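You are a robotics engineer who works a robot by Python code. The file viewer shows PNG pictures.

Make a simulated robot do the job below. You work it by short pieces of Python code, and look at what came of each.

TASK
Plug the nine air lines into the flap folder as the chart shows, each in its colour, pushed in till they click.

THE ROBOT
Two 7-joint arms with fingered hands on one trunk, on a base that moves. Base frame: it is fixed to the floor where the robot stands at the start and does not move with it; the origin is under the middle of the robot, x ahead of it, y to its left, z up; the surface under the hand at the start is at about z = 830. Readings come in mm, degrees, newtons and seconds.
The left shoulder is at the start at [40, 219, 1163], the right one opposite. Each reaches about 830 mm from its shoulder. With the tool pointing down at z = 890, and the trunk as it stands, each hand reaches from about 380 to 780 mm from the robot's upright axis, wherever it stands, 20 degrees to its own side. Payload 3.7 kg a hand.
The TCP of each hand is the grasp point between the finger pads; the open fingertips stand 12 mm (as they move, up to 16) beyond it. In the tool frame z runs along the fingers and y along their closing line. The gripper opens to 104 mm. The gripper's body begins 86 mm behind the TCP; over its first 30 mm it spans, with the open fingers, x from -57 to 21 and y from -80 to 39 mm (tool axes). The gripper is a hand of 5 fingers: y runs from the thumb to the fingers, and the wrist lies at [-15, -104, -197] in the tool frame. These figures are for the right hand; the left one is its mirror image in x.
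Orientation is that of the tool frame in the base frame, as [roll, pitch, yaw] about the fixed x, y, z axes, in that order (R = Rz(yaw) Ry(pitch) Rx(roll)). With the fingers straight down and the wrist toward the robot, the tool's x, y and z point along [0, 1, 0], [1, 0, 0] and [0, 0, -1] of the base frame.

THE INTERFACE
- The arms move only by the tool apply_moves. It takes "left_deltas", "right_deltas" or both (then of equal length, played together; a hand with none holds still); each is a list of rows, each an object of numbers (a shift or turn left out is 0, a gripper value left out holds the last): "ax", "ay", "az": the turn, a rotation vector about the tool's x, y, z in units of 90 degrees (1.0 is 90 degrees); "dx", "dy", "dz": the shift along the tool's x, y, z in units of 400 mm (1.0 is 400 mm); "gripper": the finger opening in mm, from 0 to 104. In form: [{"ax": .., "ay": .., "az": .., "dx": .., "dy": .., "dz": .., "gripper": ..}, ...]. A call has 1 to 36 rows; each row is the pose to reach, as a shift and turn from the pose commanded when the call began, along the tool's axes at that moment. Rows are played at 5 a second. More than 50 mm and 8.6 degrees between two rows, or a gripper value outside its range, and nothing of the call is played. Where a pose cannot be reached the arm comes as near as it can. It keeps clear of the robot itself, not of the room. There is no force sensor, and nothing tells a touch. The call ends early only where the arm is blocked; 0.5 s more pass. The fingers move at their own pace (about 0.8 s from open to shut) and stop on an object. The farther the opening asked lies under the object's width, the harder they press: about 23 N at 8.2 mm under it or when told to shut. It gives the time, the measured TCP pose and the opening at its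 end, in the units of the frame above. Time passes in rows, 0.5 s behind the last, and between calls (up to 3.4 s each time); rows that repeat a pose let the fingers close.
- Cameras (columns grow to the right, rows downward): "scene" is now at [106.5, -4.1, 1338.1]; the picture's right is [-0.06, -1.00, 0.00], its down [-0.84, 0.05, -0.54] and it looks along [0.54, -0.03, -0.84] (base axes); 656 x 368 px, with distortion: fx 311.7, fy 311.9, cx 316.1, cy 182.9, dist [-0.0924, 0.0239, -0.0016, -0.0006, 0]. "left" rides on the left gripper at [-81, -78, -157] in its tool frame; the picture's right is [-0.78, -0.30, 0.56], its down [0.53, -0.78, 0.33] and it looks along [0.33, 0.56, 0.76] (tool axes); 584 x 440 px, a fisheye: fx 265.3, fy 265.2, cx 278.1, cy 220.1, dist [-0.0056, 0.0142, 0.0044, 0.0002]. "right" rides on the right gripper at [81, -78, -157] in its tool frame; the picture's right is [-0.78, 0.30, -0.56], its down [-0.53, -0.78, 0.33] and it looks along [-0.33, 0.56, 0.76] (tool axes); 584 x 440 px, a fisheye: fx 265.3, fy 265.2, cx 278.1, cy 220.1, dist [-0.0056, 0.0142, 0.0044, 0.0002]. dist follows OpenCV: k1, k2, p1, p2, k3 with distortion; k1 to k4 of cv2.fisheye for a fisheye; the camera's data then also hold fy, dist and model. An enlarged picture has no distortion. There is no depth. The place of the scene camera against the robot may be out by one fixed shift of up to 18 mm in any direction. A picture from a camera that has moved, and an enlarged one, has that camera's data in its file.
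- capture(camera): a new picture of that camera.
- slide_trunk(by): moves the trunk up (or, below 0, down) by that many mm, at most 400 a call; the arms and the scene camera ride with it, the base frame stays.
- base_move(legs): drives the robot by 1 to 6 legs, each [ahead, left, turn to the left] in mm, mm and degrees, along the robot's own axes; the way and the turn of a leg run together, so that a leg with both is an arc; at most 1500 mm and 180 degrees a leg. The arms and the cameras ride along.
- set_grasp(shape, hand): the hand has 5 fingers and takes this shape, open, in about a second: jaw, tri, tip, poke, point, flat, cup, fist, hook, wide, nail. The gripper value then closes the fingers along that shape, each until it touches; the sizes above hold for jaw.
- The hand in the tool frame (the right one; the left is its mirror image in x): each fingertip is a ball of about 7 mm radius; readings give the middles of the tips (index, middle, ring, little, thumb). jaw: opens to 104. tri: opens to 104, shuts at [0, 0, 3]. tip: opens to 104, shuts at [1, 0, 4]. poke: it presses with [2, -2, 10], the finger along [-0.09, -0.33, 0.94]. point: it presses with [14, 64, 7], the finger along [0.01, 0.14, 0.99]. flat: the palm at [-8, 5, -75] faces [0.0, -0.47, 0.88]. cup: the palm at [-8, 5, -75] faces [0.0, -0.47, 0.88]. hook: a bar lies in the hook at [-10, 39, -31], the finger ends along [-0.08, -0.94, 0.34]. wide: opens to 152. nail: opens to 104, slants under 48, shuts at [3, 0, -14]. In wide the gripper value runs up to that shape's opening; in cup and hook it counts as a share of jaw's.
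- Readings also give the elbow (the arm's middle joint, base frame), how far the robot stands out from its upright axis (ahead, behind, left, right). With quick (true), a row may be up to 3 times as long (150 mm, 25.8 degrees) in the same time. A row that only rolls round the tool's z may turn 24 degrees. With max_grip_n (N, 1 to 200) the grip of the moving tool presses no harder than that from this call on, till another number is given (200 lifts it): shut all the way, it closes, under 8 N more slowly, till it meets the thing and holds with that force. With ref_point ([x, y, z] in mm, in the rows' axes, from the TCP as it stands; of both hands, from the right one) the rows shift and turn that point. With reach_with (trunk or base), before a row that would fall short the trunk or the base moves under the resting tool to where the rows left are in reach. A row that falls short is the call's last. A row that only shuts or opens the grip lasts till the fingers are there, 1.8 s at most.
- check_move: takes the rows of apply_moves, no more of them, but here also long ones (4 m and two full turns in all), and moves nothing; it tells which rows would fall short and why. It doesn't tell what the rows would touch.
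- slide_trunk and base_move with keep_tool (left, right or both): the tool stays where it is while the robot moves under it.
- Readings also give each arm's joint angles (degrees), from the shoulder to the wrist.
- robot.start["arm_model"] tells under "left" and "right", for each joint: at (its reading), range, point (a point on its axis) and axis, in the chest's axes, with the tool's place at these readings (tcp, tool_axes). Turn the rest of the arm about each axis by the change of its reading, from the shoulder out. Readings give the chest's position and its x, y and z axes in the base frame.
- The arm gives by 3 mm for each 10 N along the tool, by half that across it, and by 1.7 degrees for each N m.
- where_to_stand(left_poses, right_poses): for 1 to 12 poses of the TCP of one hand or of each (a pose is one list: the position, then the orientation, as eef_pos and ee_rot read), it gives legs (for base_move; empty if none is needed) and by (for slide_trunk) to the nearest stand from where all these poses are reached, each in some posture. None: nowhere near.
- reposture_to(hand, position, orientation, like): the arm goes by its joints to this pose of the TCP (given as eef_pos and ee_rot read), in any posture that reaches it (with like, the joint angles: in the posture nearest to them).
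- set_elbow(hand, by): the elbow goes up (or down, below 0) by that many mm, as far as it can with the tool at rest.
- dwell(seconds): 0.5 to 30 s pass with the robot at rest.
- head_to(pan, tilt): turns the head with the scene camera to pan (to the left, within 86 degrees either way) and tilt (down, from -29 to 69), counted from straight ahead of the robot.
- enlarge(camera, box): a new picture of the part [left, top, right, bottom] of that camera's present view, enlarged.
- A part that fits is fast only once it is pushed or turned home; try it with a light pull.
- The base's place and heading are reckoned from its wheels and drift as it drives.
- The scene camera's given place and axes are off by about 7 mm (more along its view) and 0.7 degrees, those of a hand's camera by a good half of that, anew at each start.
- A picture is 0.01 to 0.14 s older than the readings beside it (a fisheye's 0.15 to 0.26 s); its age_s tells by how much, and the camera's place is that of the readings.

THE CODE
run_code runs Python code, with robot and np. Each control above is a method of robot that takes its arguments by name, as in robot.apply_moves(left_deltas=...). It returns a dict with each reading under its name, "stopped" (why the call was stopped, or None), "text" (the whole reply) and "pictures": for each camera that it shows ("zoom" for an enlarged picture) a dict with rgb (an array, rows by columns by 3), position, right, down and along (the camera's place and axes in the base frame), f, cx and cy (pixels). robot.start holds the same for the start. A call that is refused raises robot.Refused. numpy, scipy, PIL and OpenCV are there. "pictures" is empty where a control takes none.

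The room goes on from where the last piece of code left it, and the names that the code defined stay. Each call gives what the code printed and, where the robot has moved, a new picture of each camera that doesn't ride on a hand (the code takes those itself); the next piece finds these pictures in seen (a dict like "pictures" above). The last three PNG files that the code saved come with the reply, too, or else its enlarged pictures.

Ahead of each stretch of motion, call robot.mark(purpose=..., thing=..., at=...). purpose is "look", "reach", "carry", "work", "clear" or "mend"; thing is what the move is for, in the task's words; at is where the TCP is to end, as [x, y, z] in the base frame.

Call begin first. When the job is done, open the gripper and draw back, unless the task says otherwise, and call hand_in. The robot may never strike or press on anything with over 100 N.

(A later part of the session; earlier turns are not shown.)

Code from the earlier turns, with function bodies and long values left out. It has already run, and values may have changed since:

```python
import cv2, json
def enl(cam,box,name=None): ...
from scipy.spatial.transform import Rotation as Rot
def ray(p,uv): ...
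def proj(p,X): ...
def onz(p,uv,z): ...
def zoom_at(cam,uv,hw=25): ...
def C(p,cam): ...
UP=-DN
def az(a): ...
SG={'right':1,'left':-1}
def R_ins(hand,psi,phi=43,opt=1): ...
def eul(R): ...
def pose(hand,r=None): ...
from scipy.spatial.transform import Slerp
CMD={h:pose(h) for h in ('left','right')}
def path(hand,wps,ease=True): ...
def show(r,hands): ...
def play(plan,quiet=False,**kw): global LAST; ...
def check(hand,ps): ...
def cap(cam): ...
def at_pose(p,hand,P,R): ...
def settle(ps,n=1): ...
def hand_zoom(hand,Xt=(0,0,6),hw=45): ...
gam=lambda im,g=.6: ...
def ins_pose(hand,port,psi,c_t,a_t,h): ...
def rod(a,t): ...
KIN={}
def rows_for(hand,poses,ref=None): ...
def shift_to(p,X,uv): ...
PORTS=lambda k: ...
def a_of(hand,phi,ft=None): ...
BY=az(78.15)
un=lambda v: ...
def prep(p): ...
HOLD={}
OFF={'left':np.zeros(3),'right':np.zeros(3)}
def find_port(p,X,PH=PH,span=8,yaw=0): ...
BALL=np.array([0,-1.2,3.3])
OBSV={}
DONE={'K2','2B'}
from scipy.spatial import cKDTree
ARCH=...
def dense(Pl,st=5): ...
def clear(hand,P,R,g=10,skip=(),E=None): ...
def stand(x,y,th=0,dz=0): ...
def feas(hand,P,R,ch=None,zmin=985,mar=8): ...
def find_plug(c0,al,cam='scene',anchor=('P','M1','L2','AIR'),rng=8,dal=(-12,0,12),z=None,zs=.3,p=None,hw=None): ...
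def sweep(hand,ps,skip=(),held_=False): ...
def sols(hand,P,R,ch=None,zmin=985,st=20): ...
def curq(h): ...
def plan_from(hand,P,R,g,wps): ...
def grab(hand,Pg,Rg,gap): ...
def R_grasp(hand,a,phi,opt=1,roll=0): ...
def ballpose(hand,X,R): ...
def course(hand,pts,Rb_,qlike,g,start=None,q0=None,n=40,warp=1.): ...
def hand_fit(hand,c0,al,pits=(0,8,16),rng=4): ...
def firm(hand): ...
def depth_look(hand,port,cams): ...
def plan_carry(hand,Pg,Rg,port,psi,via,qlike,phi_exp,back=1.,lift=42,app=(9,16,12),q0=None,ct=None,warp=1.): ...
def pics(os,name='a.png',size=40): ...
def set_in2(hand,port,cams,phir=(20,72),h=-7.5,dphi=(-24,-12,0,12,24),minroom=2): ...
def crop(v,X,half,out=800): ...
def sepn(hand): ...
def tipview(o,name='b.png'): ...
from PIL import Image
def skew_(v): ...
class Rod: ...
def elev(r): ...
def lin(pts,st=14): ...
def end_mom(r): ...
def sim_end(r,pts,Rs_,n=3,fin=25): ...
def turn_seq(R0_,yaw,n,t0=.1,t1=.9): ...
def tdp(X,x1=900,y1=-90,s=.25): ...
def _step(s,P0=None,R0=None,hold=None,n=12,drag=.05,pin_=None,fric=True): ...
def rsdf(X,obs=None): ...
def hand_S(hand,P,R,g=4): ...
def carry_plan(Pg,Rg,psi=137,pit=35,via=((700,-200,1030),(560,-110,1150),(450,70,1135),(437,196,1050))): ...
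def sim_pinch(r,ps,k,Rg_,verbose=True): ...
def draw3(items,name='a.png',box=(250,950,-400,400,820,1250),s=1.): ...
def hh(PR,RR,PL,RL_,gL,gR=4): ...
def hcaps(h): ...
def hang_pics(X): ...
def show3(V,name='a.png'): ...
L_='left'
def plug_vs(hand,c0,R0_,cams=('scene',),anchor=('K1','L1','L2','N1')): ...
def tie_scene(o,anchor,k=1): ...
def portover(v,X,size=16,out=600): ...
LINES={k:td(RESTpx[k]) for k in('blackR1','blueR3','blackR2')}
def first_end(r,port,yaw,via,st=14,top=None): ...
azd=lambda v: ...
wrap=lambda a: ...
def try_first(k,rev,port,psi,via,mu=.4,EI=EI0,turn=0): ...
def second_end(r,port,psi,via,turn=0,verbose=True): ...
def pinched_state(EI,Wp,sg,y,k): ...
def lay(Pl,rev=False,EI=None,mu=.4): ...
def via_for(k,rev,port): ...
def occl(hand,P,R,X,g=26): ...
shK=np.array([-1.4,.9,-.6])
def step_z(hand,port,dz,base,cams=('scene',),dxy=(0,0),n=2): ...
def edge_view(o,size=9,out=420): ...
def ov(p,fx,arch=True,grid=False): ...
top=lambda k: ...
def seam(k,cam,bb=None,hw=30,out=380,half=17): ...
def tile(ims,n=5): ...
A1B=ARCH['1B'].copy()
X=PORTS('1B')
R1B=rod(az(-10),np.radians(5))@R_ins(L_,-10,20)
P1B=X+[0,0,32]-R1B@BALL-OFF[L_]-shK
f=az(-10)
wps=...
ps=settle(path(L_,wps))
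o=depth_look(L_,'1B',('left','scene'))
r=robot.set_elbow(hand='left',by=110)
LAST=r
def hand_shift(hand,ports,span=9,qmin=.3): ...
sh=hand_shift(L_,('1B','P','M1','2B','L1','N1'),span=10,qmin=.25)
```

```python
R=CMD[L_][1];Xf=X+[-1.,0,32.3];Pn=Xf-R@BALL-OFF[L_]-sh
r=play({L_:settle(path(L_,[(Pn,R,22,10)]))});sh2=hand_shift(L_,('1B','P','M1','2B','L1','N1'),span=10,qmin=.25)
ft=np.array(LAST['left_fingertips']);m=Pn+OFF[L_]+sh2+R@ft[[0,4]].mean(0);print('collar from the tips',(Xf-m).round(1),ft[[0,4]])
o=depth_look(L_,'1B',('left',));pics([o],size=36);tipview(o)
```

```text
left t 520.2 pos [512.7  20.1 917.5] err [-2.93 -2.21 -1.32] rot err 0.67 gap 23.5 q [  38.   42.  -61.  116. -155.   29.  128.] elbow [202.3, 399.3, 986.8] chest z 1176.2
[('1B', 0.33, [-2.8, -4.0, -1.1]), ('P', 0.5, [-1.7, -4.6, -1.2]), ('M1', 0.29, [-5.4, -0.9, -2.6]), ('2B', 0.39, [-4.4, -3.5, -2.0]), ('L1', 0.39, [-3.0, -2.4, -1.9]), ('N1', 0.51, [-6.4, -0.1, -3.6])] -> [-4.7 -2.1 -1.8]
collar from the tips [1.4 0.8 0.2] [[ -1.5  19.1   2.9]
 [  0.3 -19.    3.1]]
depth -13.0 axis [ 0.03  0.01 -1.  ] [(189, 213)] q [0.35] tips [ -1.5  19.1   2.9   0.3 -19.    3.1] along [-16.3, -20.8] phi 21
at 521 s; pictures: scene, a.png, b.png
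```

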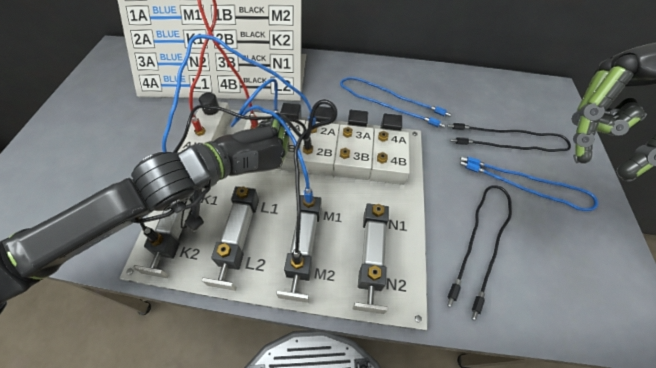

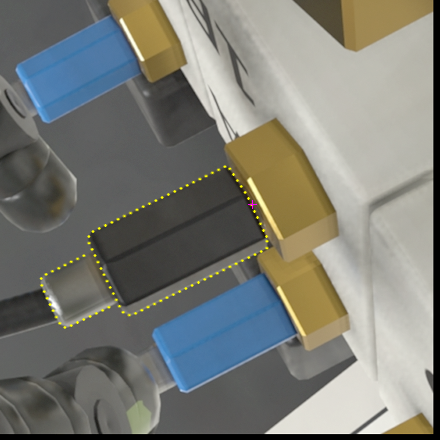

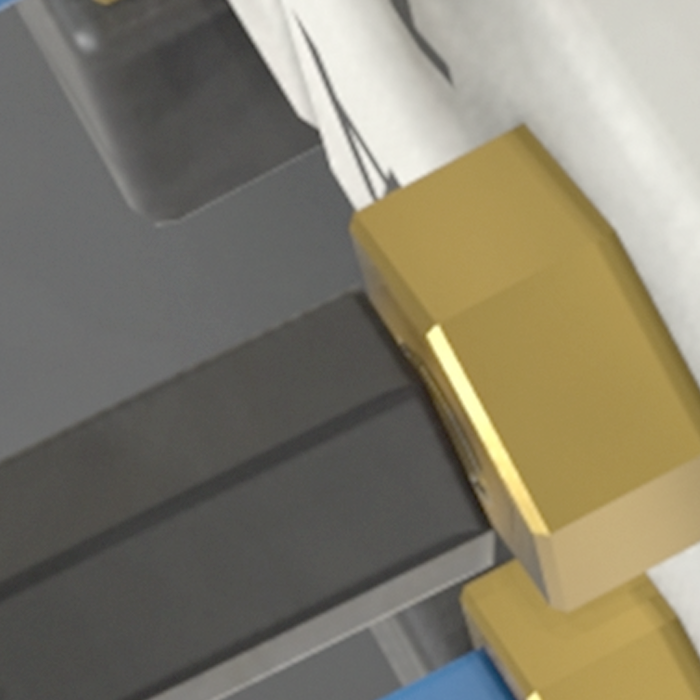

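```python
R2=rod(az(-10),np.radians(1))@R_ins(L_,-10,20);Pn2=Xf+[0,0,.5]-R2@BALL-OFF[L_]-(sh+sh2)/2+[.5,.3,0];print(np.round(clear(L_,Pn2+OFF[L_]+sh2-[0,0,5],R2,6,skip=('1B',))))
robot.mark(purpose='work',thing='air line plug into port 1B',at=list(Pn2-[0,0,4]))
play({L_:[(Pn2,R2,22),(Pn2,R2,0),(Pn2,R2,0)]},max_grip_n=19);print(np.array(LAST['left_fingertips'])[[0,4]])
if sepn(L_)>15.5:
    play({L_:[(Pn2-[0,0,d],R2,0) for d in(4.5,8.5,12)]});o=depth_look(L_,'1B',('left',));pics([o],size=36);tipview(o)
```

```text
[ 10.  38.  -9. 105.]
left t 522.4 pos [512.6  21.6 917.8] err [-3.91 -0.96 -1.42] rot err 0.90 gap 0.0 q [  36.   43.  -60.  115. -154.   25.  128.] elbow [193.3, 401.9, 983.0] chest z 1176.3
[[-0.7  7.2  5.7]
 [ 0.2 -9.6  3.4]]
left t 523.2 pos [513.5  18.8 912.9] err [-3.01 -3.76  5.68] rot err 1.36 gap 0.0 q [  32.   41.  -55.  114. -151.   24.  122.] elbow [184.6, 393.6, 970.9] chest z 1177.1
depth -12.8 axis [ 0.04  0.04 -1.  ] [(143, 163)] q [0.29] tips [-0.7  7.2  5.7  2.8 -9.5  3.1] along [-15.1, -18.9] phi 22
at 523 s; pictures: scene, a.png, b.png
```

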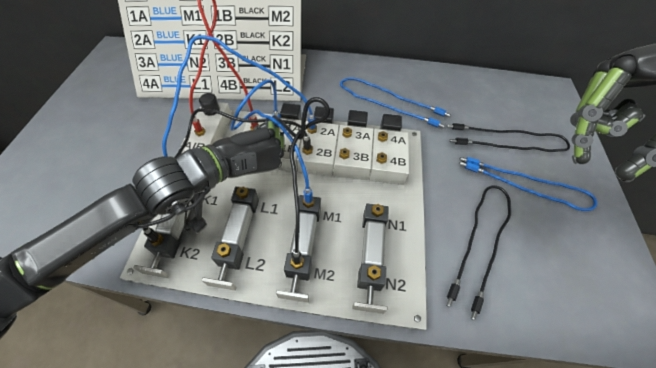

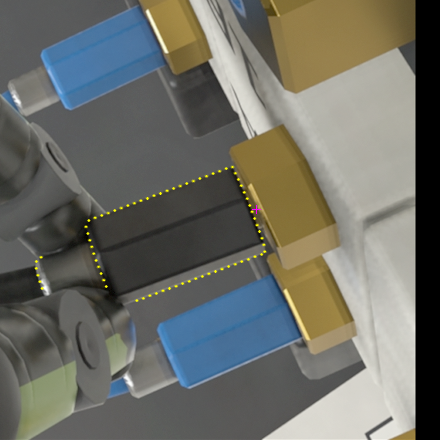

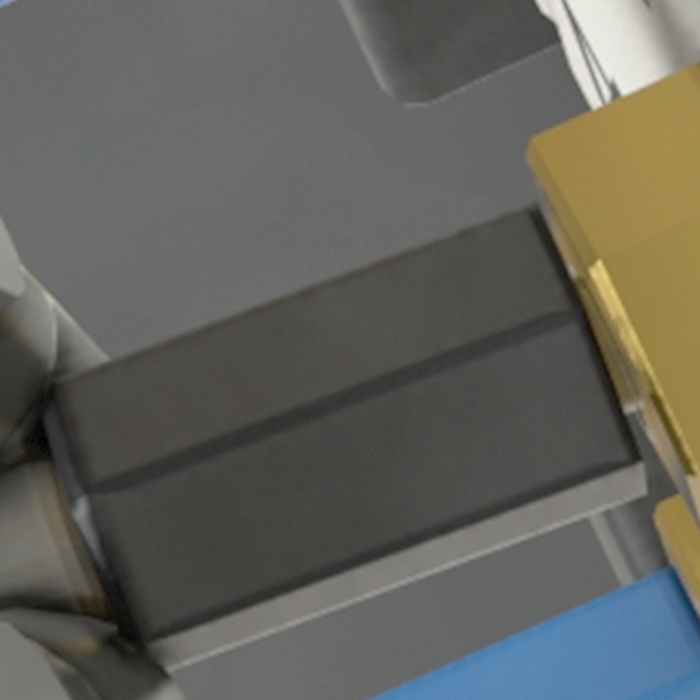

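```python
Image.fromarray(cv2.resize(gam(enl('scene',[120,160,240,262])['rgb'],.7),None,fx=2,fy=2,interpolation=cv2.INTER_CUBIC)).save('a.png')
br=cap('right');z=zoom_at('right',proj(C(br,'right'),np.array([380,130,920.])),60);Image.fromarray(cv2.resize(gam(z['rgb'],.7),None,fx=1.7,fy=1.7,interpolation=cv2.INTER_CUBIC)).save('b.png')
Image.fromarray(cv2.resize(cap('left')['rgb'],(1168,880),interpolation=cv2.INTER_CUBIC)).save('c.png')
P,R=CMD[L_];Pm,Rm=pose(L_);print(np.degrees(Rot.from_matrix(Rm@R.T).as_rotvec()).round(2),'wrist',(Pm+Rm@KIN[L_]['wt']).round(),'cam',(Pm+Rm@np.array([-81,-78,-157.])).round(),PORTS('K2'),PORTS('L2'))
```

```text
[ 0.33 -1.14 -0.68] wrist [354. 153. 994.] cam [356. 128. 889.] [326.7  212.29 884.57] [301.32  95.33 884.57]
at 523 s; pictures: a.png, b.png, c.png
```

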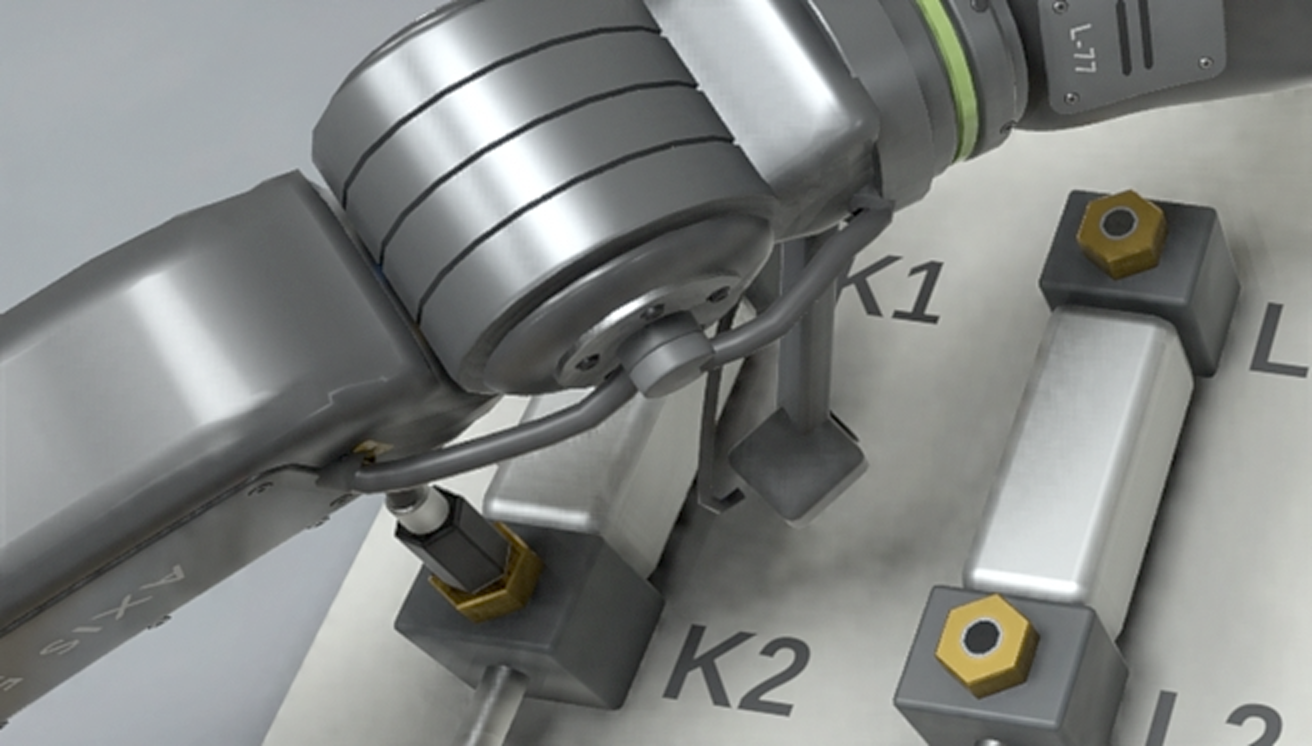

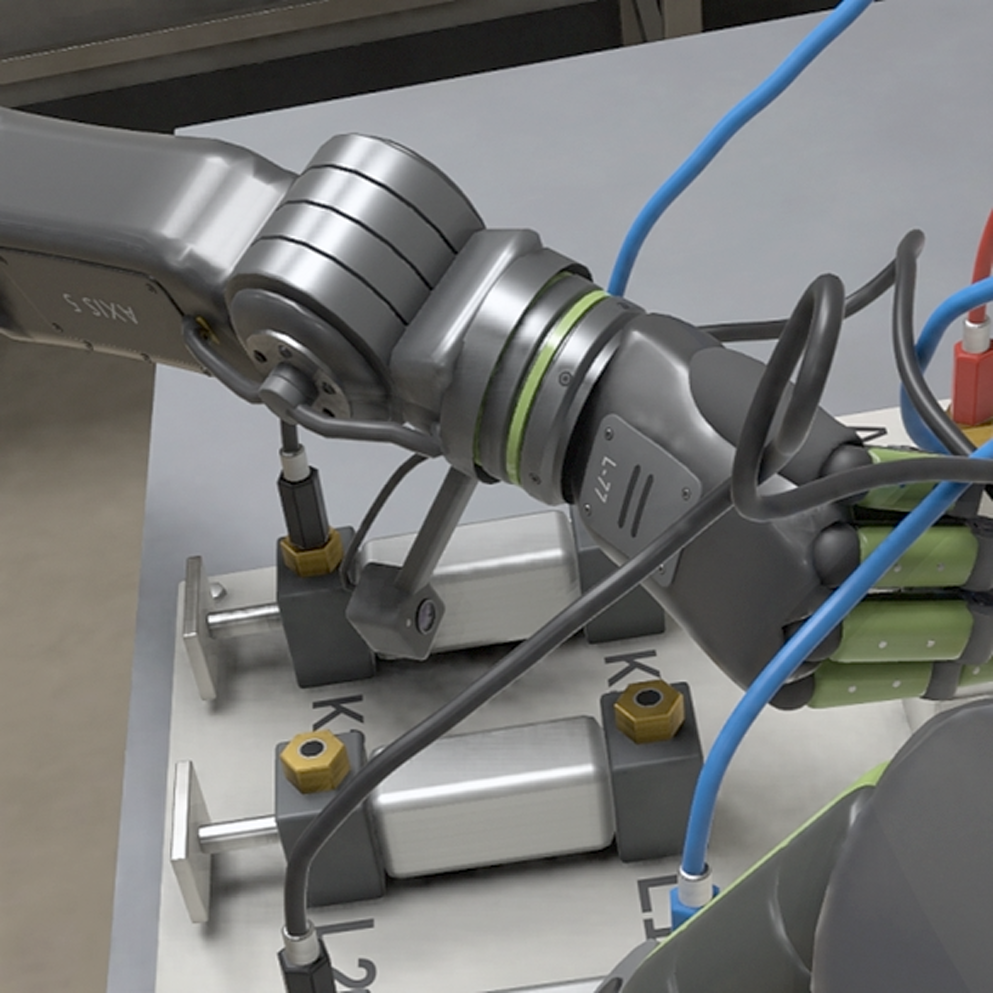

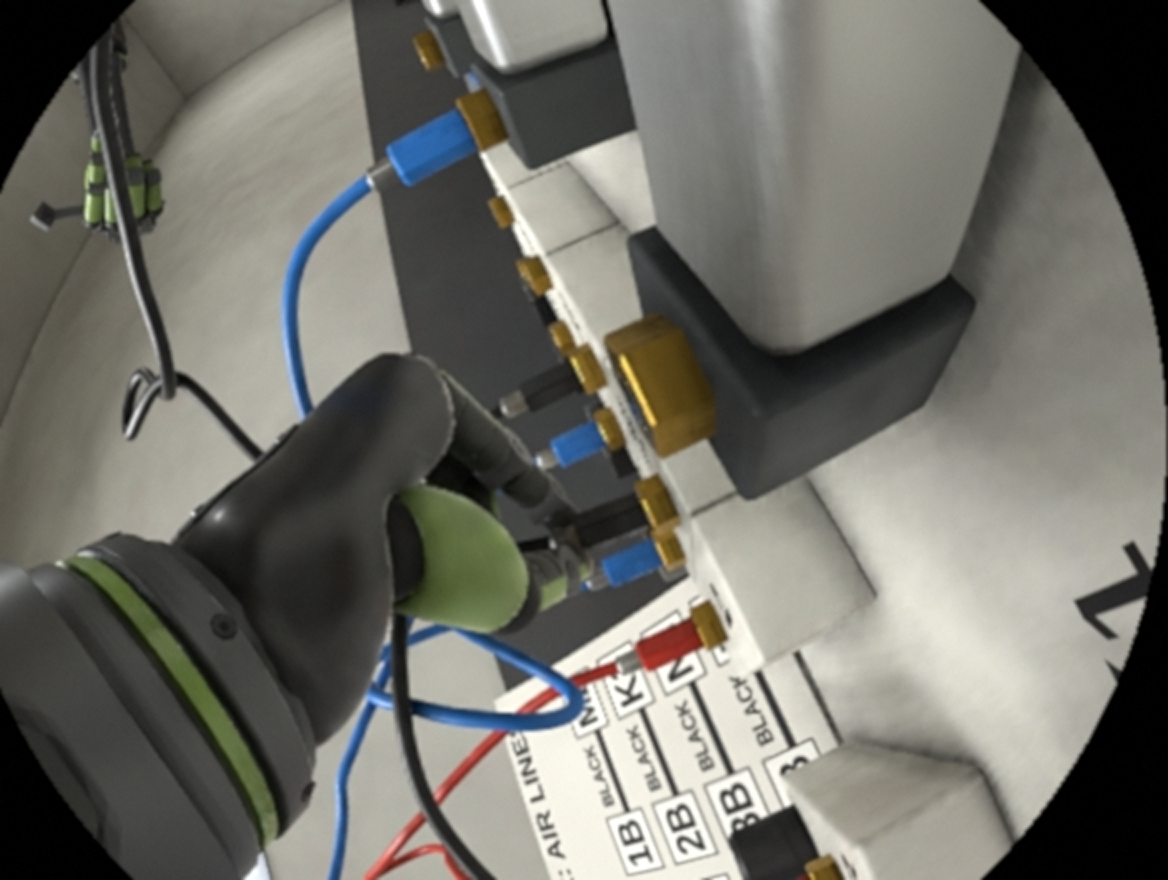

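```python
P,R=CMD[L_];play({L_:[(P+[.4,2.2,-1.5],R,0),(P+[.6,2.6,-4.5],R,0)]});o=depth_look(L_,'1B',('left',));pics([o],size=36);tipview(o)
```

```text
left t 523.9 pos [512.5  20.7 912.9] err [-4.61 -4.46 10.18] rot err 1.74 gap 0.0 q [  30.   40.  -52.  114. -148.   25.  116.] elbow [176.1, 390.4, 964.2] chest z 1177.1
depth -14.0 axis [ 0.05  0.03 -1.  ] [(118, 137)] q [0.29] tips [-1.1  8.6  5.5  2.3 -8.1  3.4] along [-14.1, -17.7] phi 23
at 524 s; pictures: scene, a.png, b.png
```

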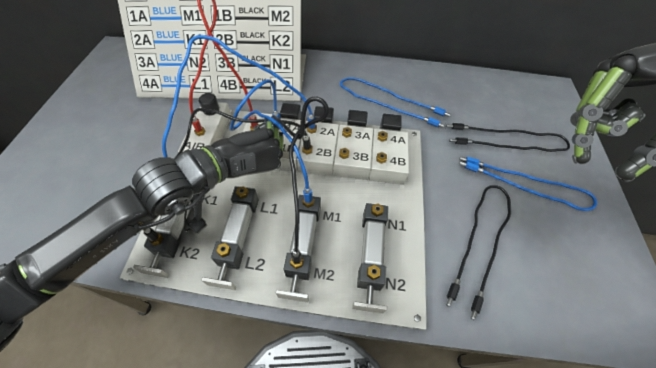

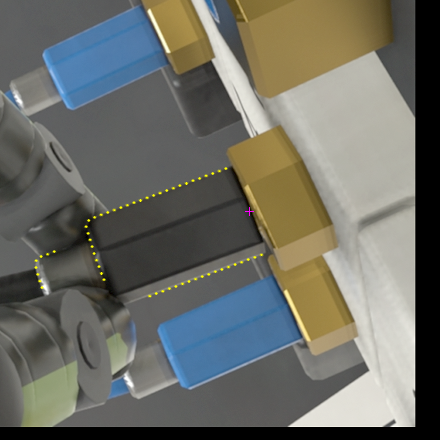

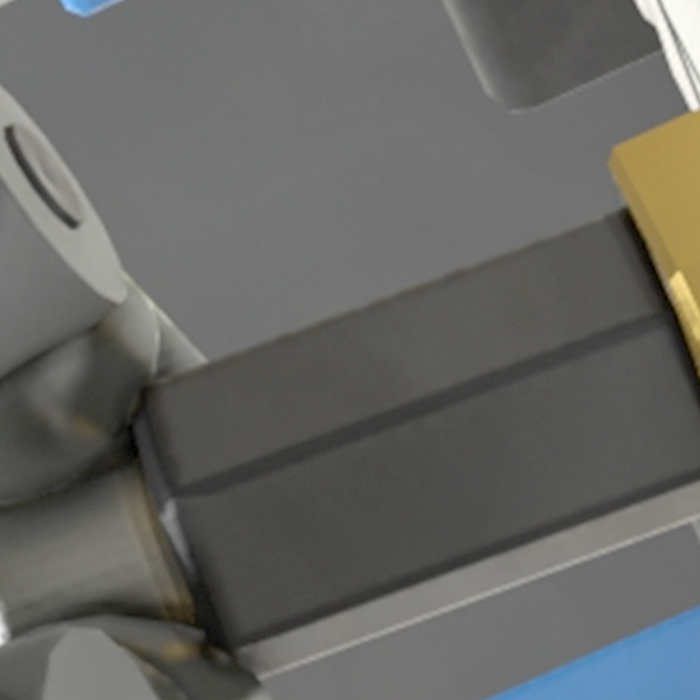

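```python
P,R=CMD[L_];Pq=P+[-.6,-2.6,12];robot.mark(purpose='clear',thing='black air line plug in port 1B',at=list(P1B-f*56+[0,0,12]))
ps=[(Pq,R,0),(Pq+[0,0,2],R,22),(Pq+[0,0,3],R,22)];ps+=plan_from(L_,ps[-1][0],R,22,[(P1B-f*26+[3,2,3],R1B,22,14)])
play({L_:settle(ps)},max_grip_n=200);P,R=CMD[L_];ims=[]
for k in('1B','1A','P','2B','2A','M1'):
    z=prep(C(at_pose(hand_zoom(L_,R.T@(PORTS(k)-P-OFF[L_]),28),L_,P+OFF[L_]+sh,R),L_));uv,q=find_port(z,PORTS(k),span=8);z=shift_to(z,PORTS(k),uv) if q>.22 else z;im=np.ascontiguousarray(crop(z,PORTS(k),14,500)[0]);cv2.putText(im,k,(5,24),0,.9,(255,0,0),2);ims.append(im)
Image.fromarray(tile(ims,3)).save('a.png')
```

```text
left t 525.5 pos [488.6  23.2 917.1] err [-2.83 -2.38 -2.89] rot err 0.98 gap 23.7 q [  27.   41.  -50.  121. -152.   34.  118.] elbow [168.0, 393.1, 962.7] chest z 1177.6
at 526 s; pictures: scene, a.png
```

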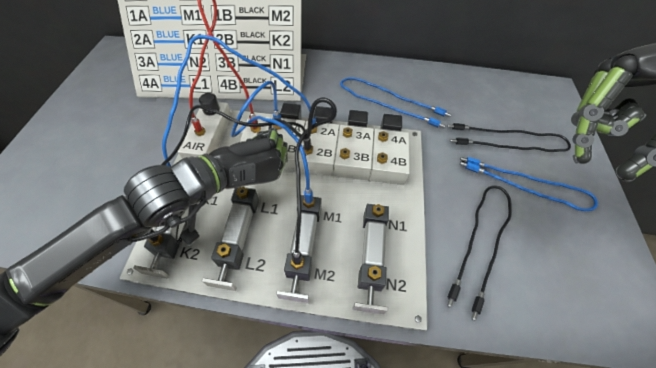

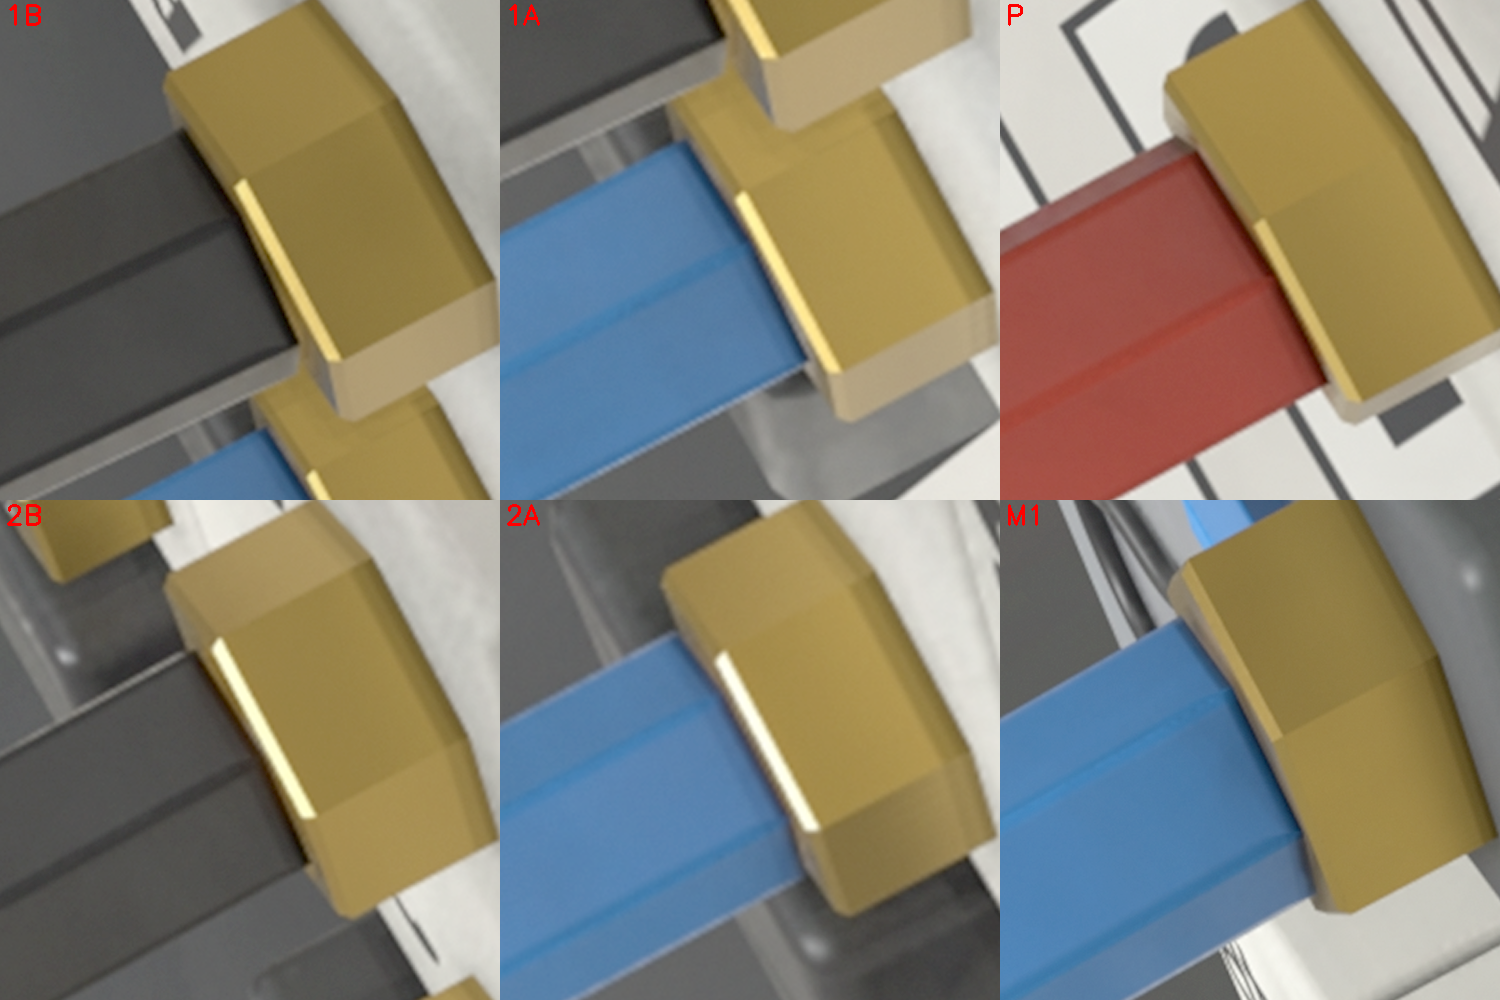

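```python
ANC=('4B','N1','N2','3A')
c,Rr,im,p_=find_plug((222,-277),150,anchor=ANC);c2,Rr2,im2,_=find_plug((198,-312),150,anchor=ANC);Image.fromarray(np.hstack([im,im2])).save('a.png');print(eul(Rr),eul(Rr2))
def los(cam,X):
    d=un(X-cam);L=np.linalg.norm(X-cam);A=np.vstack([np.c_[dense(v,4),np.full(len(dense(v,4)),3)] for v in ARCH.values()]+[np.r_[PORTS(k)+[0,0,z_],8][None] for k in DONE for z_ in(0,8,16,24,32)]);v=A[:,:3]-cam;s=v@d;m=(s>0)&(s<L-10)
    return round(((np.linalg.norm(v-np.outer(s,d),axis=1)-A[:,3])*L/np.maximum(s,1))[m].min())
for psi in(-30,-45,-60):
    for Pf in((430,80,1020),(400,80,1020),(370,70,1020),(330,70,1020),(300,90,1030)):
        R_=R_ins(L_,psi,20);P_=np.array(Pf,float);cam=P_+R_@np.array([-81,-78,-157.]);n=len(feas(L_,P_,R_))
        if n>2: print(psi,Pf,n,cam.round(),np.round(clear(L_,P_,R_,22)[:3]),{k:(los(cam,PORTS(k)+[0,0,8]),occl(L_,P_,R_,PORTS(k)+[0,0,20])[0]) for k in('N1','3B','3A','N2','4A','4B')})
```

```text
scene tied to ['4B', 'N1', 'N2', '3A'] [-0.57  0.25  0.51 -0.01 -0.03 -0.03]
plug [ 221.1 -277.1  830.1] az 145.1 pitch -0.0 [(105, 124)]
scene tied to ['4B', 'N1', 'N2', '3A'] [-0.57  0.25  0.51 -0.01 -0.03 -0.03]
plug [ 197.1 -311.5  830.1] az 145.0 pitch -0.1 [(112, 125)]
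[ -0.32  -0.02 145.06] [  0.83  -0.07 145.05]
-30 (430, 80, 1020) 17 [317. 235. 998.] [91. 56. 41.] {'N1': (41, 59), '3B': (42, 57), '3A': (2, 56), 'N2': (3, 61), '4A': (52, 54), '4B': (42, 56)}
-30 (400, 80, 1020) 15 [287. 235. 998.] [97. 66. 58.] {'N1': (52, 58), '3B': (46, 56), '3A': (9, 55), 'N2': (12, 60), '4A': (62, 51), '4B': (27, 56)}
-45 (430, 80, 1020) 14 [361. 259. 998.] [101.  72.  39.] {'N1': (23, 57), '3B': (10, 56), '3A': (-7, 53), 'N2': (-2, 59), '4A': (30, 52), '4B': (34, 54)}
-45 (400, 80, 1020) 16 [331. 259. 998.] [98. 67. 55.] {'N1': (34, 57), '3B': (37, 56), '3A': (-4, 52), 'N2': (-1, 59), '4A': (42, 49), '4B': (51, 53)}
-45 (370, 70, 1020) 15 [301. 249. 998.] [97. 66. 58.] {'N1': (46, 57), '3B': (43, 54), '3A': (4, 52), 'N2': (7, 58), '4A': (55, 47), '4B': (36, 52)}
-60 (430, 80, 1020) 15 [410. 271. 998.] [117.  94.  30.] {'N1': (-6, 56), '3B': (6, 56), '3A': (5, 53), 'N2': (8, 58), '4A': (11, 48), '4B': (20, 52)}
-60 (400, 80, 1020) 13 [380. 271. 998.] [113.  87.  52.] {'N1': (16, 56), '3B': (-9, 54), '3A': (-2, 54), 'N2': (4, 57), '4A': (8, 49), '4B': (0, 50)}
-60 (370, 70, 1020) 14 [350. 261. 998.] [101.  71.  57.] {'N1': (28, 56), '3B': (14, 55), '3A': (-7, 55), 'N2': (-1, 57), '4A': (35, 50), '4B': (43, 50)}
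-60 (330, 70, 1020) 14 [310. 261. 998.] [99. 70. 62.] {'N1': (42, 55), '3B': (41, 57), '3A': (1, 55), 'N2': (4, 57), '4A': (49, 52), '4B': (41, 51)}
-60 (300, 90, 1030) 14 [ 280.  281. 1008.] [118.  98.  84.] {'N1': (50, 55), '3B': (43, 58), '3A': (4, 55), 'N2': (15, 57), '4A': (55, 55), '4B': (31, 53)}
at 526 s; pictures: a.png
```

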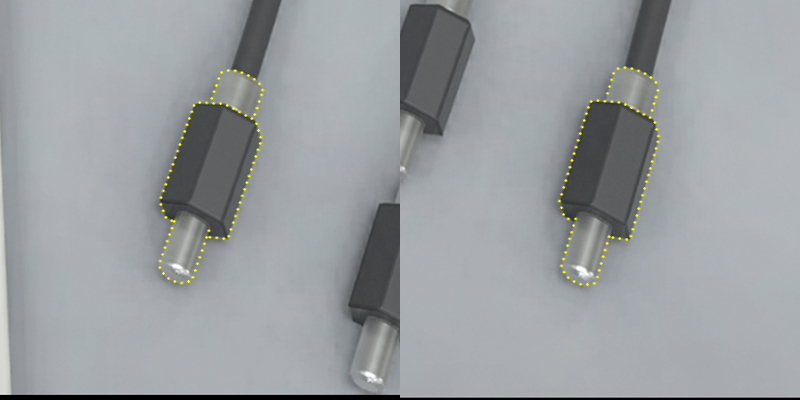

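```python
cB,RB=c.copy(),Rr.copy();H='right';obsA=cKDTree(np.vstack([dense(v,3) for v in ARCH.values()]))
def relay(k,cA,aA,cB_,aB):
    """put measured plug rears on the ends of a stored trace"""
    Pl=LINES[k].copy();Pl[0]=(cA-aA*22.8)[:2];Pl[-1]=(cB_-aB*22.8)[:2];LINES[k]=Pl
relay('blackR2',c,Rr[:,0],c2,Rr2[:,0])
def sim_first(r,ps,Pg,Rg,ct,at,port,hand='right'):
    Rrel=Rg.T@r.R0;prev=(Pg,Rg)
    for P,R,g in ps:
        sl=Slerp([0,1],Rot.from_matrix([prev[1],R]))
        for t in(.34,.67,1):
            P_=prev[0]+(P-prev[0])*t+OFF[hand];R_=sl(t).as_matrix();r.obs=(obsA,hand_S(hand,P_,R_,12));r.step(P_+R_@(ct-at*22.8),R_@Rrel,n=3)
        prev=(P,R)
    r.step(n=12);Ms=np.array([r.Rs[i]@(r.kj[i]*r.w[i]) for i in range(4)]);Xs=r.X[:4];A=np.vstack([skew_(Xs[i]-Xs[0]) for i in(1,2,3)]);F=np.linalg.lstsq(A,np.concatenate([Ms[0]-Ms[i] for i in(1,2,3)]),rcond=None)[0];pull=np.cross(Ms[0]+np.cross([0,0,22.5],F),UP)
    f_=un(R[:,2]*[1,1,0])
    for z_ in(30,22,13): r.step(PORTS(port)+[0,0,z_+22.8],r.R0,n=6)
    r.obs=obsA;r.step(n=25);X=r.X[25];print('   mu %.1f hinge %d side %d far plug'%(r.mu,pull@f_/1000,pull@np.cross(UP,f_)/1000),X.round(),elev(r),'v from plate edge %.0f'%((X-EDGE)@-BY),'apex',r.X[12].round());return r
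EDGE=np.array([400,-265.,830]);b=cap('scene');e1,e2=onz(C(b,'scene'),np.array([427.,328]),830),onz(C(b,'scene'),np.array([420.5,130]),830);print(e1,e2);EDGE=(e1+e2)/2
Rg=R_grasp(H,RB[:,0],46);Pg=ballpose(H,cB-RB[:,0]*1,Rg);sols(H,Pg,Rg,st=30);print(curq(H))
for psi in(10,20,30):
    Rh=R_ins(H,psi,46);Ph=ballpose(H,PORTS('N1')+[0,0,39],Rh);print(psi,[len(feas(H,Ph-[0,0,d],Rh,ch)) for ch in(None,stand(-70,-20,0,7)) for d in(0,30)])
sols(H,Ph,Rh,st=20)
```

```text
[ 170.61 -218.31  830.  ] [ 579.12 -306.36  830.  ]
   [-17.  64.  -7. 107. 117. -74. -37.] [  15. -526. 1039.]
   [ 46.  83. -87. 107. 141. -55. -54.] [  79. -554. 1137.]
   [  91.    1.  137.  107. -101.  -96. -143.] [ 354. -262. 1169.]
   [-17.  64.  -7. 107. -63.  74. 143.] [  15. -526. 1039.]
   [ 46.  83. -87. 107. -39.  55. 126.] [  79. -554. 1137.]
   [ 91.   1. 137. 107.  79.  96.  37.] [ 354. -262. 1169.]
[ 51.5  89.2 -35.2 106.1 149.4 -93.7 -14.5]
10 [0, 0, 16, 11]
20 [0, 14, 16, 10]
30 [16, 14, 13, 11]
   [  7.  55. -15. 131.  90. -63. -95.] [  79. -497.  994.]
   [ 25.  70. -40. 131.  98. -44. -97.] [  99. -536. 1076.]
   [  85.   76. -108.  131.  113.  -26. -106.] [ 131. -545. 1163.]
   [ -47.  133.    8.  131. -124.  -19.  141.] [ 211. -472. 1312.]
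   [  7.  55. -15. 131. -90.  63.  85.] [  79. -497.  994.]
   [ 25.  70. -40. 131. -82.  44.  83.] [  99. -536. 1076.]
   [  85.   76. -108.  131.  -67.   26.   74.] [ 131. -545. 1163.]
   [-56. 116.  25. 131. -19.  12.  31.] [ 169. -522. 1245.]
   [-47. 133.   8. 131.  56.  19. -39.] [ 211. -472. 1312.]
at 526 s; pictures: none, as the robot has not moved
```

```python
qg=np.array([30,78,-60,107,130,-62,-48.]);qi=np.array([25,70,-40,131,98,-44,-97.]);ims=[]
for psi,via in((26,[(285,-250,935)]),(26,[(300,-290,930),(360,-230,960)])):
    cps,ok=plan_carry(H,Pg,Rg,'N1',psi,via,qi,46,q0=qg,app=(2,-12,14)) if False else (None,None)
    a0=a_of(H,46);ct0=BALL+a0;Ph,Rh=ins_pose(H,'N1',psi,ct0,a0,12);Ph=Ph-OFF[H];Pl=Pg+[0,0,42]
    cps=plan_from(H,Pg,Rg,0,[(Pg+[0,0,12],Rg,0,12),(Pl,Rg,0,30)]+course(H,via+[Ph+[2,-12,14]],Rh,qi,0,start=(Pl,Rg),q0=qg)+[(Ph,Rh,0,9)]);it=[]
    for mu,col in((.2,(255,0,0)),(.5,(0,150,0)),(1.,(0,0,255))): r=sim_first(lay(LINES['blackR2'],0,None,mu),cps,Pg,Rg,ct0,a0,'N1');it.append((r.X.copy(),col,2))
    ims.append(draw3(it+[(np.array([e1,e2]),(0,0,0),1)],None,box=(150,750,-450,80,820,1100),s=1.4))
Image.fromarray(np.hstack(ims)).save('a.png')
```

```text
q [ 32.  87. -66. 112. 140. -58. -48.] -> [ 26.  75. -40. 134.  98. -40. -93.]
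   mu 0.2 hinge 31 side -37 far plug [ 297. -276.  827.] az -164 pitch 5 v from plate edge 30 apex [ 542. -226.  896.]
   mu 0.5 hinge 16 side -46 far plug [ 260. -294.  827.] az -166 pitch 2 v from plate edge 55 apex [ 513. -263.  876.]
   mu 1.0 hinge -1 side -50 far plug [ 212. -307.  827.] az -171 pitch 2 v from plate edge 77 apex [ 465. -310.  874.]
q [ 32.  87. -66. 112. 140. -58. -48.] -> [ 26.  75. -40. 134.  98. -40. -93.]
   mu 0.2 hinge 33 side -35 far plug [ 316. -298.  828.] az -153 pitch 7 v from plate edge 47 apex [ 547. -204.  902.]
   mu 0.5 hinge 25 side -42 far plug [ 287. -306.  827.] az -157 pitch 3 v from plate edge 61 apex [ 531. -232.  878.]
   mu 1.0 hinge 6 side -49 far plug [ 235. -311.  827.] az -167 pitch 2 v from plate edge 77 apex [ 488. -291.  874.]
at 526 s; pictures: a.png
```

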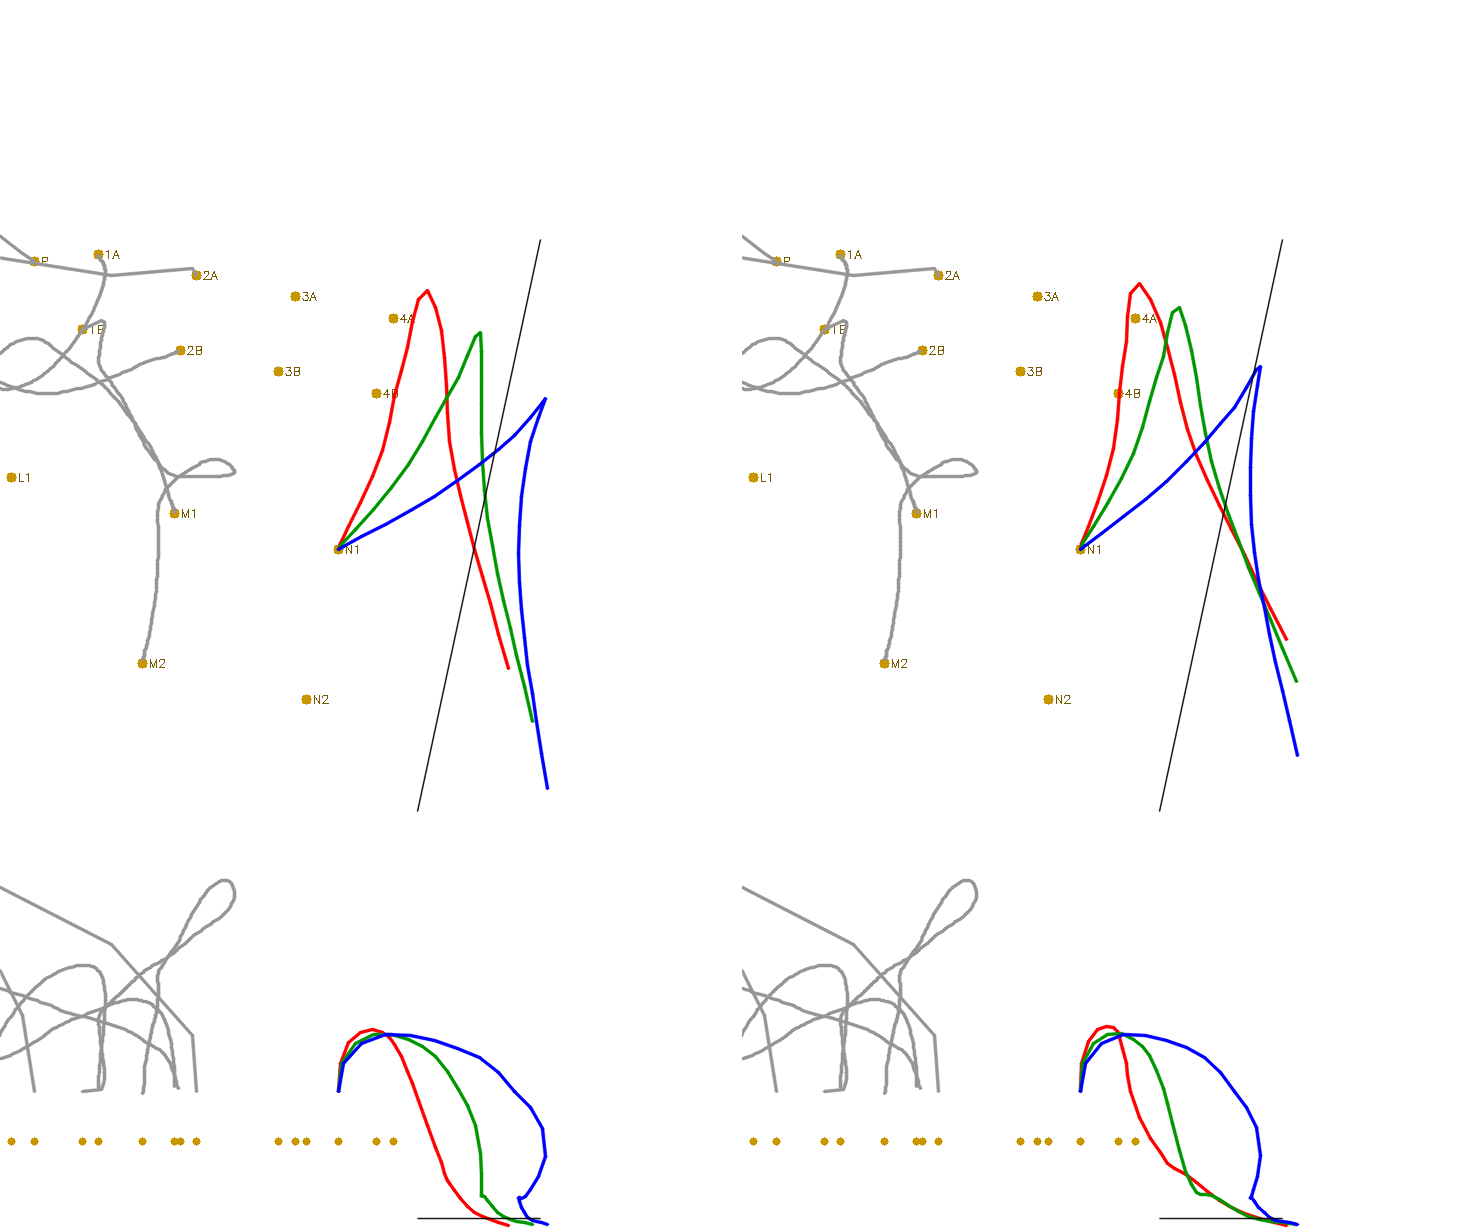

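```python
RLo=R_ins(L_,-30,20);PLo=np.array([400,80,1020.])
lps=path(L_,[(P1B-f*54+[0,0,14],R1B,22,18),(P1B-f*68+[0,6,62],R1B,22,28),(PLo,RLo,22,30)])
Phov=Pg+[0,0,20];rps=path(H,[(Phov+[8,-6,45],Rg,24),(Phov,Rg,24,20)]);n=max(len(lps),len(rps))+1;lps+=[lps[-1]]*(n-len(lps));rps+=[rps[-1]]*(n-len(rps))
t=robot.check_move(left_deltas=rows_for(L_,lps,CMD[L_]),right_deltas=rows_for(H,rps,CMD[H]))['text'].split('fingertips')[0];print(t,n);sweep(L_,lps);sweep(H,rps)
if 'every row' in t:
    robot.mark(purpose='reach',thing='black air line for 3B-N1, first plug',at=list(Pg))
    play({L_:lps,H:rps});c,Rr,im=hand_fit(H,cB,145,pits=(0,));Image.fromarray(im).save('a.png');print(np.array(LAST['right_fingertips'])[[0,4]])
    sh=hand_shift(H,('N1','N2','M2','M1'),span=10)
```

```text
every row is in reach
left  9
hard  20 25 46 69 79 86 98 98 98
plugs 40 36 47 57 49 53 67 67 67
arch  9 19 20 23 40 45 59 59 59
tips  30 34 18 7 21 40 61 61 61
hard  99 99 99 99 98 65 46 27 27
plugs 99 99 99 99 99 99 99 99 99
arch  99 99 99 99 99 99 99 99 99
tips  99 99 99 99 99 99 99 99 99
left t 527.9 pos [ 396.4   77.8 1018.1] err [-3.6 -2.2 -1.9] rot err 0.90 gap 23.7 q [ 35.  72. -47. 135. -76.  23.  69.] elbow [119.2, 493.0, 1093.7] chest z 1177.9
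right t 527.9 pos [ 224.5 -280.6  849.3] err [ 1.74  0.4  -1.44] rot err 0.71 gap 24.0 q [ 25.  85. -62. 110. 139. -57. -50.] elbow [66.9, -552.6, 1141.7] chest z 1177.9
plug seen [ 220.8 -278.2  830.4] [ 29.5   2.1 144.6] [(80, 142)] from the pinch (tool) [-13.7  -1.   14.2]
[[ -0.9  19.9   4.1]
 [ -0.2 -20.    2.9]]
[('N1', 0.71, [0.3, -1.2, -1.8]), ('N2', 0.57, [0.9, -0.9, -1.6]), ('M2', 0.48, [2.0, -0.8, -1.4]), ('M1', 0.4, [1.7, -1.4, -1.7])] -> [ 1.1 -0.7 -1.7]
at 528 s; pictures: scene, a.png
```

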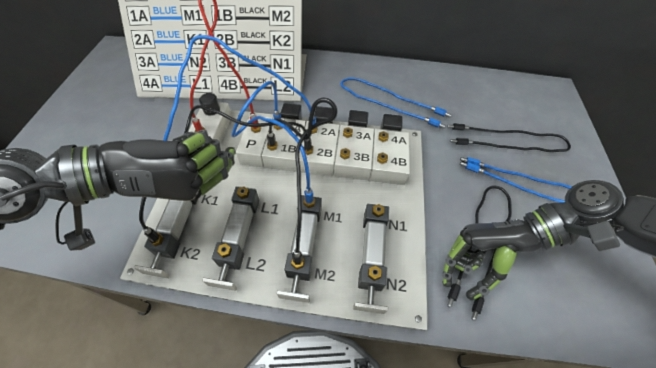

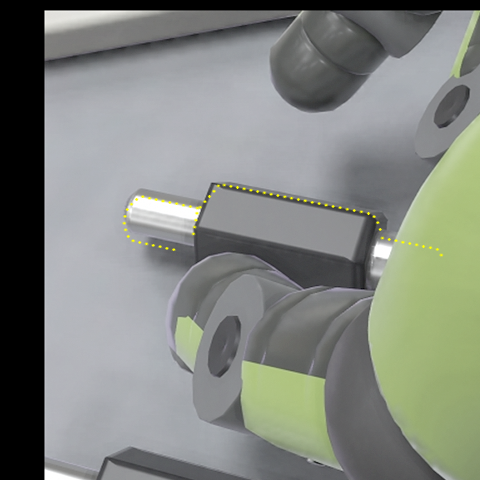

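```python
def pick_carry(hand,Pg,Rg,port,psi,via,qi,phi,qg,app=(2,-12,14),gap=24,sh=(0,0,0),lift=42,ct=None,warp=1.):
    a0=a_of(hand,phi);ct0=BALL+a0 if ct is None else ct;HOLD[hand]=(ct0,a0);Ph,Rh=ins_pose(hand,port,psi,ct0,a0,12);Ph=Ph-OFF[hand]-np.array(sh);Pl=Pg+(lift if np.ndim(lift) else [0,0,lift])
    cps=settle(plan_from(hand,Pg,Rg,0,[(Pg+[0,0,10],Rg,0,10),(Pl,Rg,0,32)]+course(hand,list(via)+[Ph+app],Rh,qi,0,start=(Pl,Rg),q0=qg,warp=warp)+[(Ph,Rh,0,9)]))
    t=check(hand,cps[::2]+cps[-1:] if len(cps)>36 else cps);print(len(cps),t);sweep(hand,cps,held_=True);return cps,'every row' in t
def go_pick(hand,Pg,Rg,cps,port,what,gap=24):
    if not grab(hand,Pg,Rg,gap): print('NO GRIP');return False
    robot.mark(purpose='carry',thing=f'{what} to port {port}',at=list(cps[-1][0]))
    play({hand:cps[:2]},quiet=True)
    if not firm(hand): print('SLIPPED');return False
    r=play({hand:cps[2:]});OBSV['scene']=cap('scene');OBSV['left']=cap('left');return firm(hand) and not r['stopped']
Pg1=Pg-sh*[1,1,.7];cps,ok=pick_carry(H,Pg1,Rg,'N1',27,[(292,-270,932),(345,-215,952)],qi,46,qg,sh=sh)
cams=('right','scene','left')
if ok and go_pick(H,Pg1,Rg,cps,'N1','black air line plug'):
    os_=set_in2(H,'N1',cams);pics(os_)
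```

```text
q [ 29.  87. -63. 112. 140. -58. -48.] -> [ 26.  75. -39. 133. 100. -41. -95.]
19 every row is in reach
right 
hard  18 49 66 77 88 98 99 99 99 99 98 92 84 76 67 58 52 46 46
plugs 99 99 99 99 99 99 99 99 99 99 99 99 99 99 99 99 99 99 99
arch  99 99 99 99 99 99 99 99 99 99 99 99 99 99 94 92 92 92 92
tips  99 99 99 99 99 99 99 99 99 99 99 99 99 99 99 99 99 99 99
right t 529.6 pos [ 223.5 -279.4  830.9] err [ 1.88  0.89 -1.03] rot err 0.74 gap 9.9 q [ 24.  83. -63. 108. 138. -56. -51.] elbow [68.1, -551.9, 1124.8] chest z 1177.9
tips [  0.3  10.9   4.5   0.9 -14.9   2.6]
tips [  1.9   9.3   3.8   0.6 -14.5   3.4]
right t 534.3 pos [ 355.9 -164.5  926.4] err [ 3.73 -0.34 -0.46] rot err 0.72 gap 10.3 q [ 35.  75. -54. 133.  96. -36. -92.] elbow [102.0, -539.3, 1102.8] chest z 1177.4
tips [  1.9   9.3   3.8   1.7 -13.2   2.8]
t 534.3 tip [-5.1 -4.  13.7] tilt 13.7 phi 32.4 ct [-0.3 -2.3  3.9] ay 0.03 [(103, 141), (5, 51), (95, 132)] q [0.73 0.3  0.8 ] sh [ 0.9 -1.8 -1.5] tips [  1.9   9.3   3.8   1.7 -13.2   2.8] (5.0+0.4 s)
t 536.3 tip [-0.7  0.   3.4] tilt 2.0 phi 30.7 axis [-0.03  0.   -1.  ] ct [-0.3 -2.4  3.8] [(108, 151), (21, 49), (95, 130)] [0.7  0.3  0.78] [ 1.2 -1.7 -1.7] [  1.9   9.3   3.8   1.7 -13.2   2.8]
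rate -0.8
right t 539.3 pos [ 354.7 -162.3  905.5] err [ 3.21  0.32 -0.14] rot err 0.74 gap 11.6 q [  24.   77.  -55.  134.   99.  -17. -114.] elbow [80.4, -544.9, 1105.8] chest z 1176.2
t 539.3 tip [ 0.  -0.3 -4.7] tilt 3.4 phi 29.6 ct [-1.2 -1.9  3.3] ay -0.01 [(77, 168), (14, 52), (66, 102)] q [0.52 0.3  0.56] sh [ 1.3 -1.   0.1] tips [  1.1  10.4   3.5   0.2 -12.8   2.1] (4.7+0.3 s)
at 540 s; pictures: scene, a.png
```

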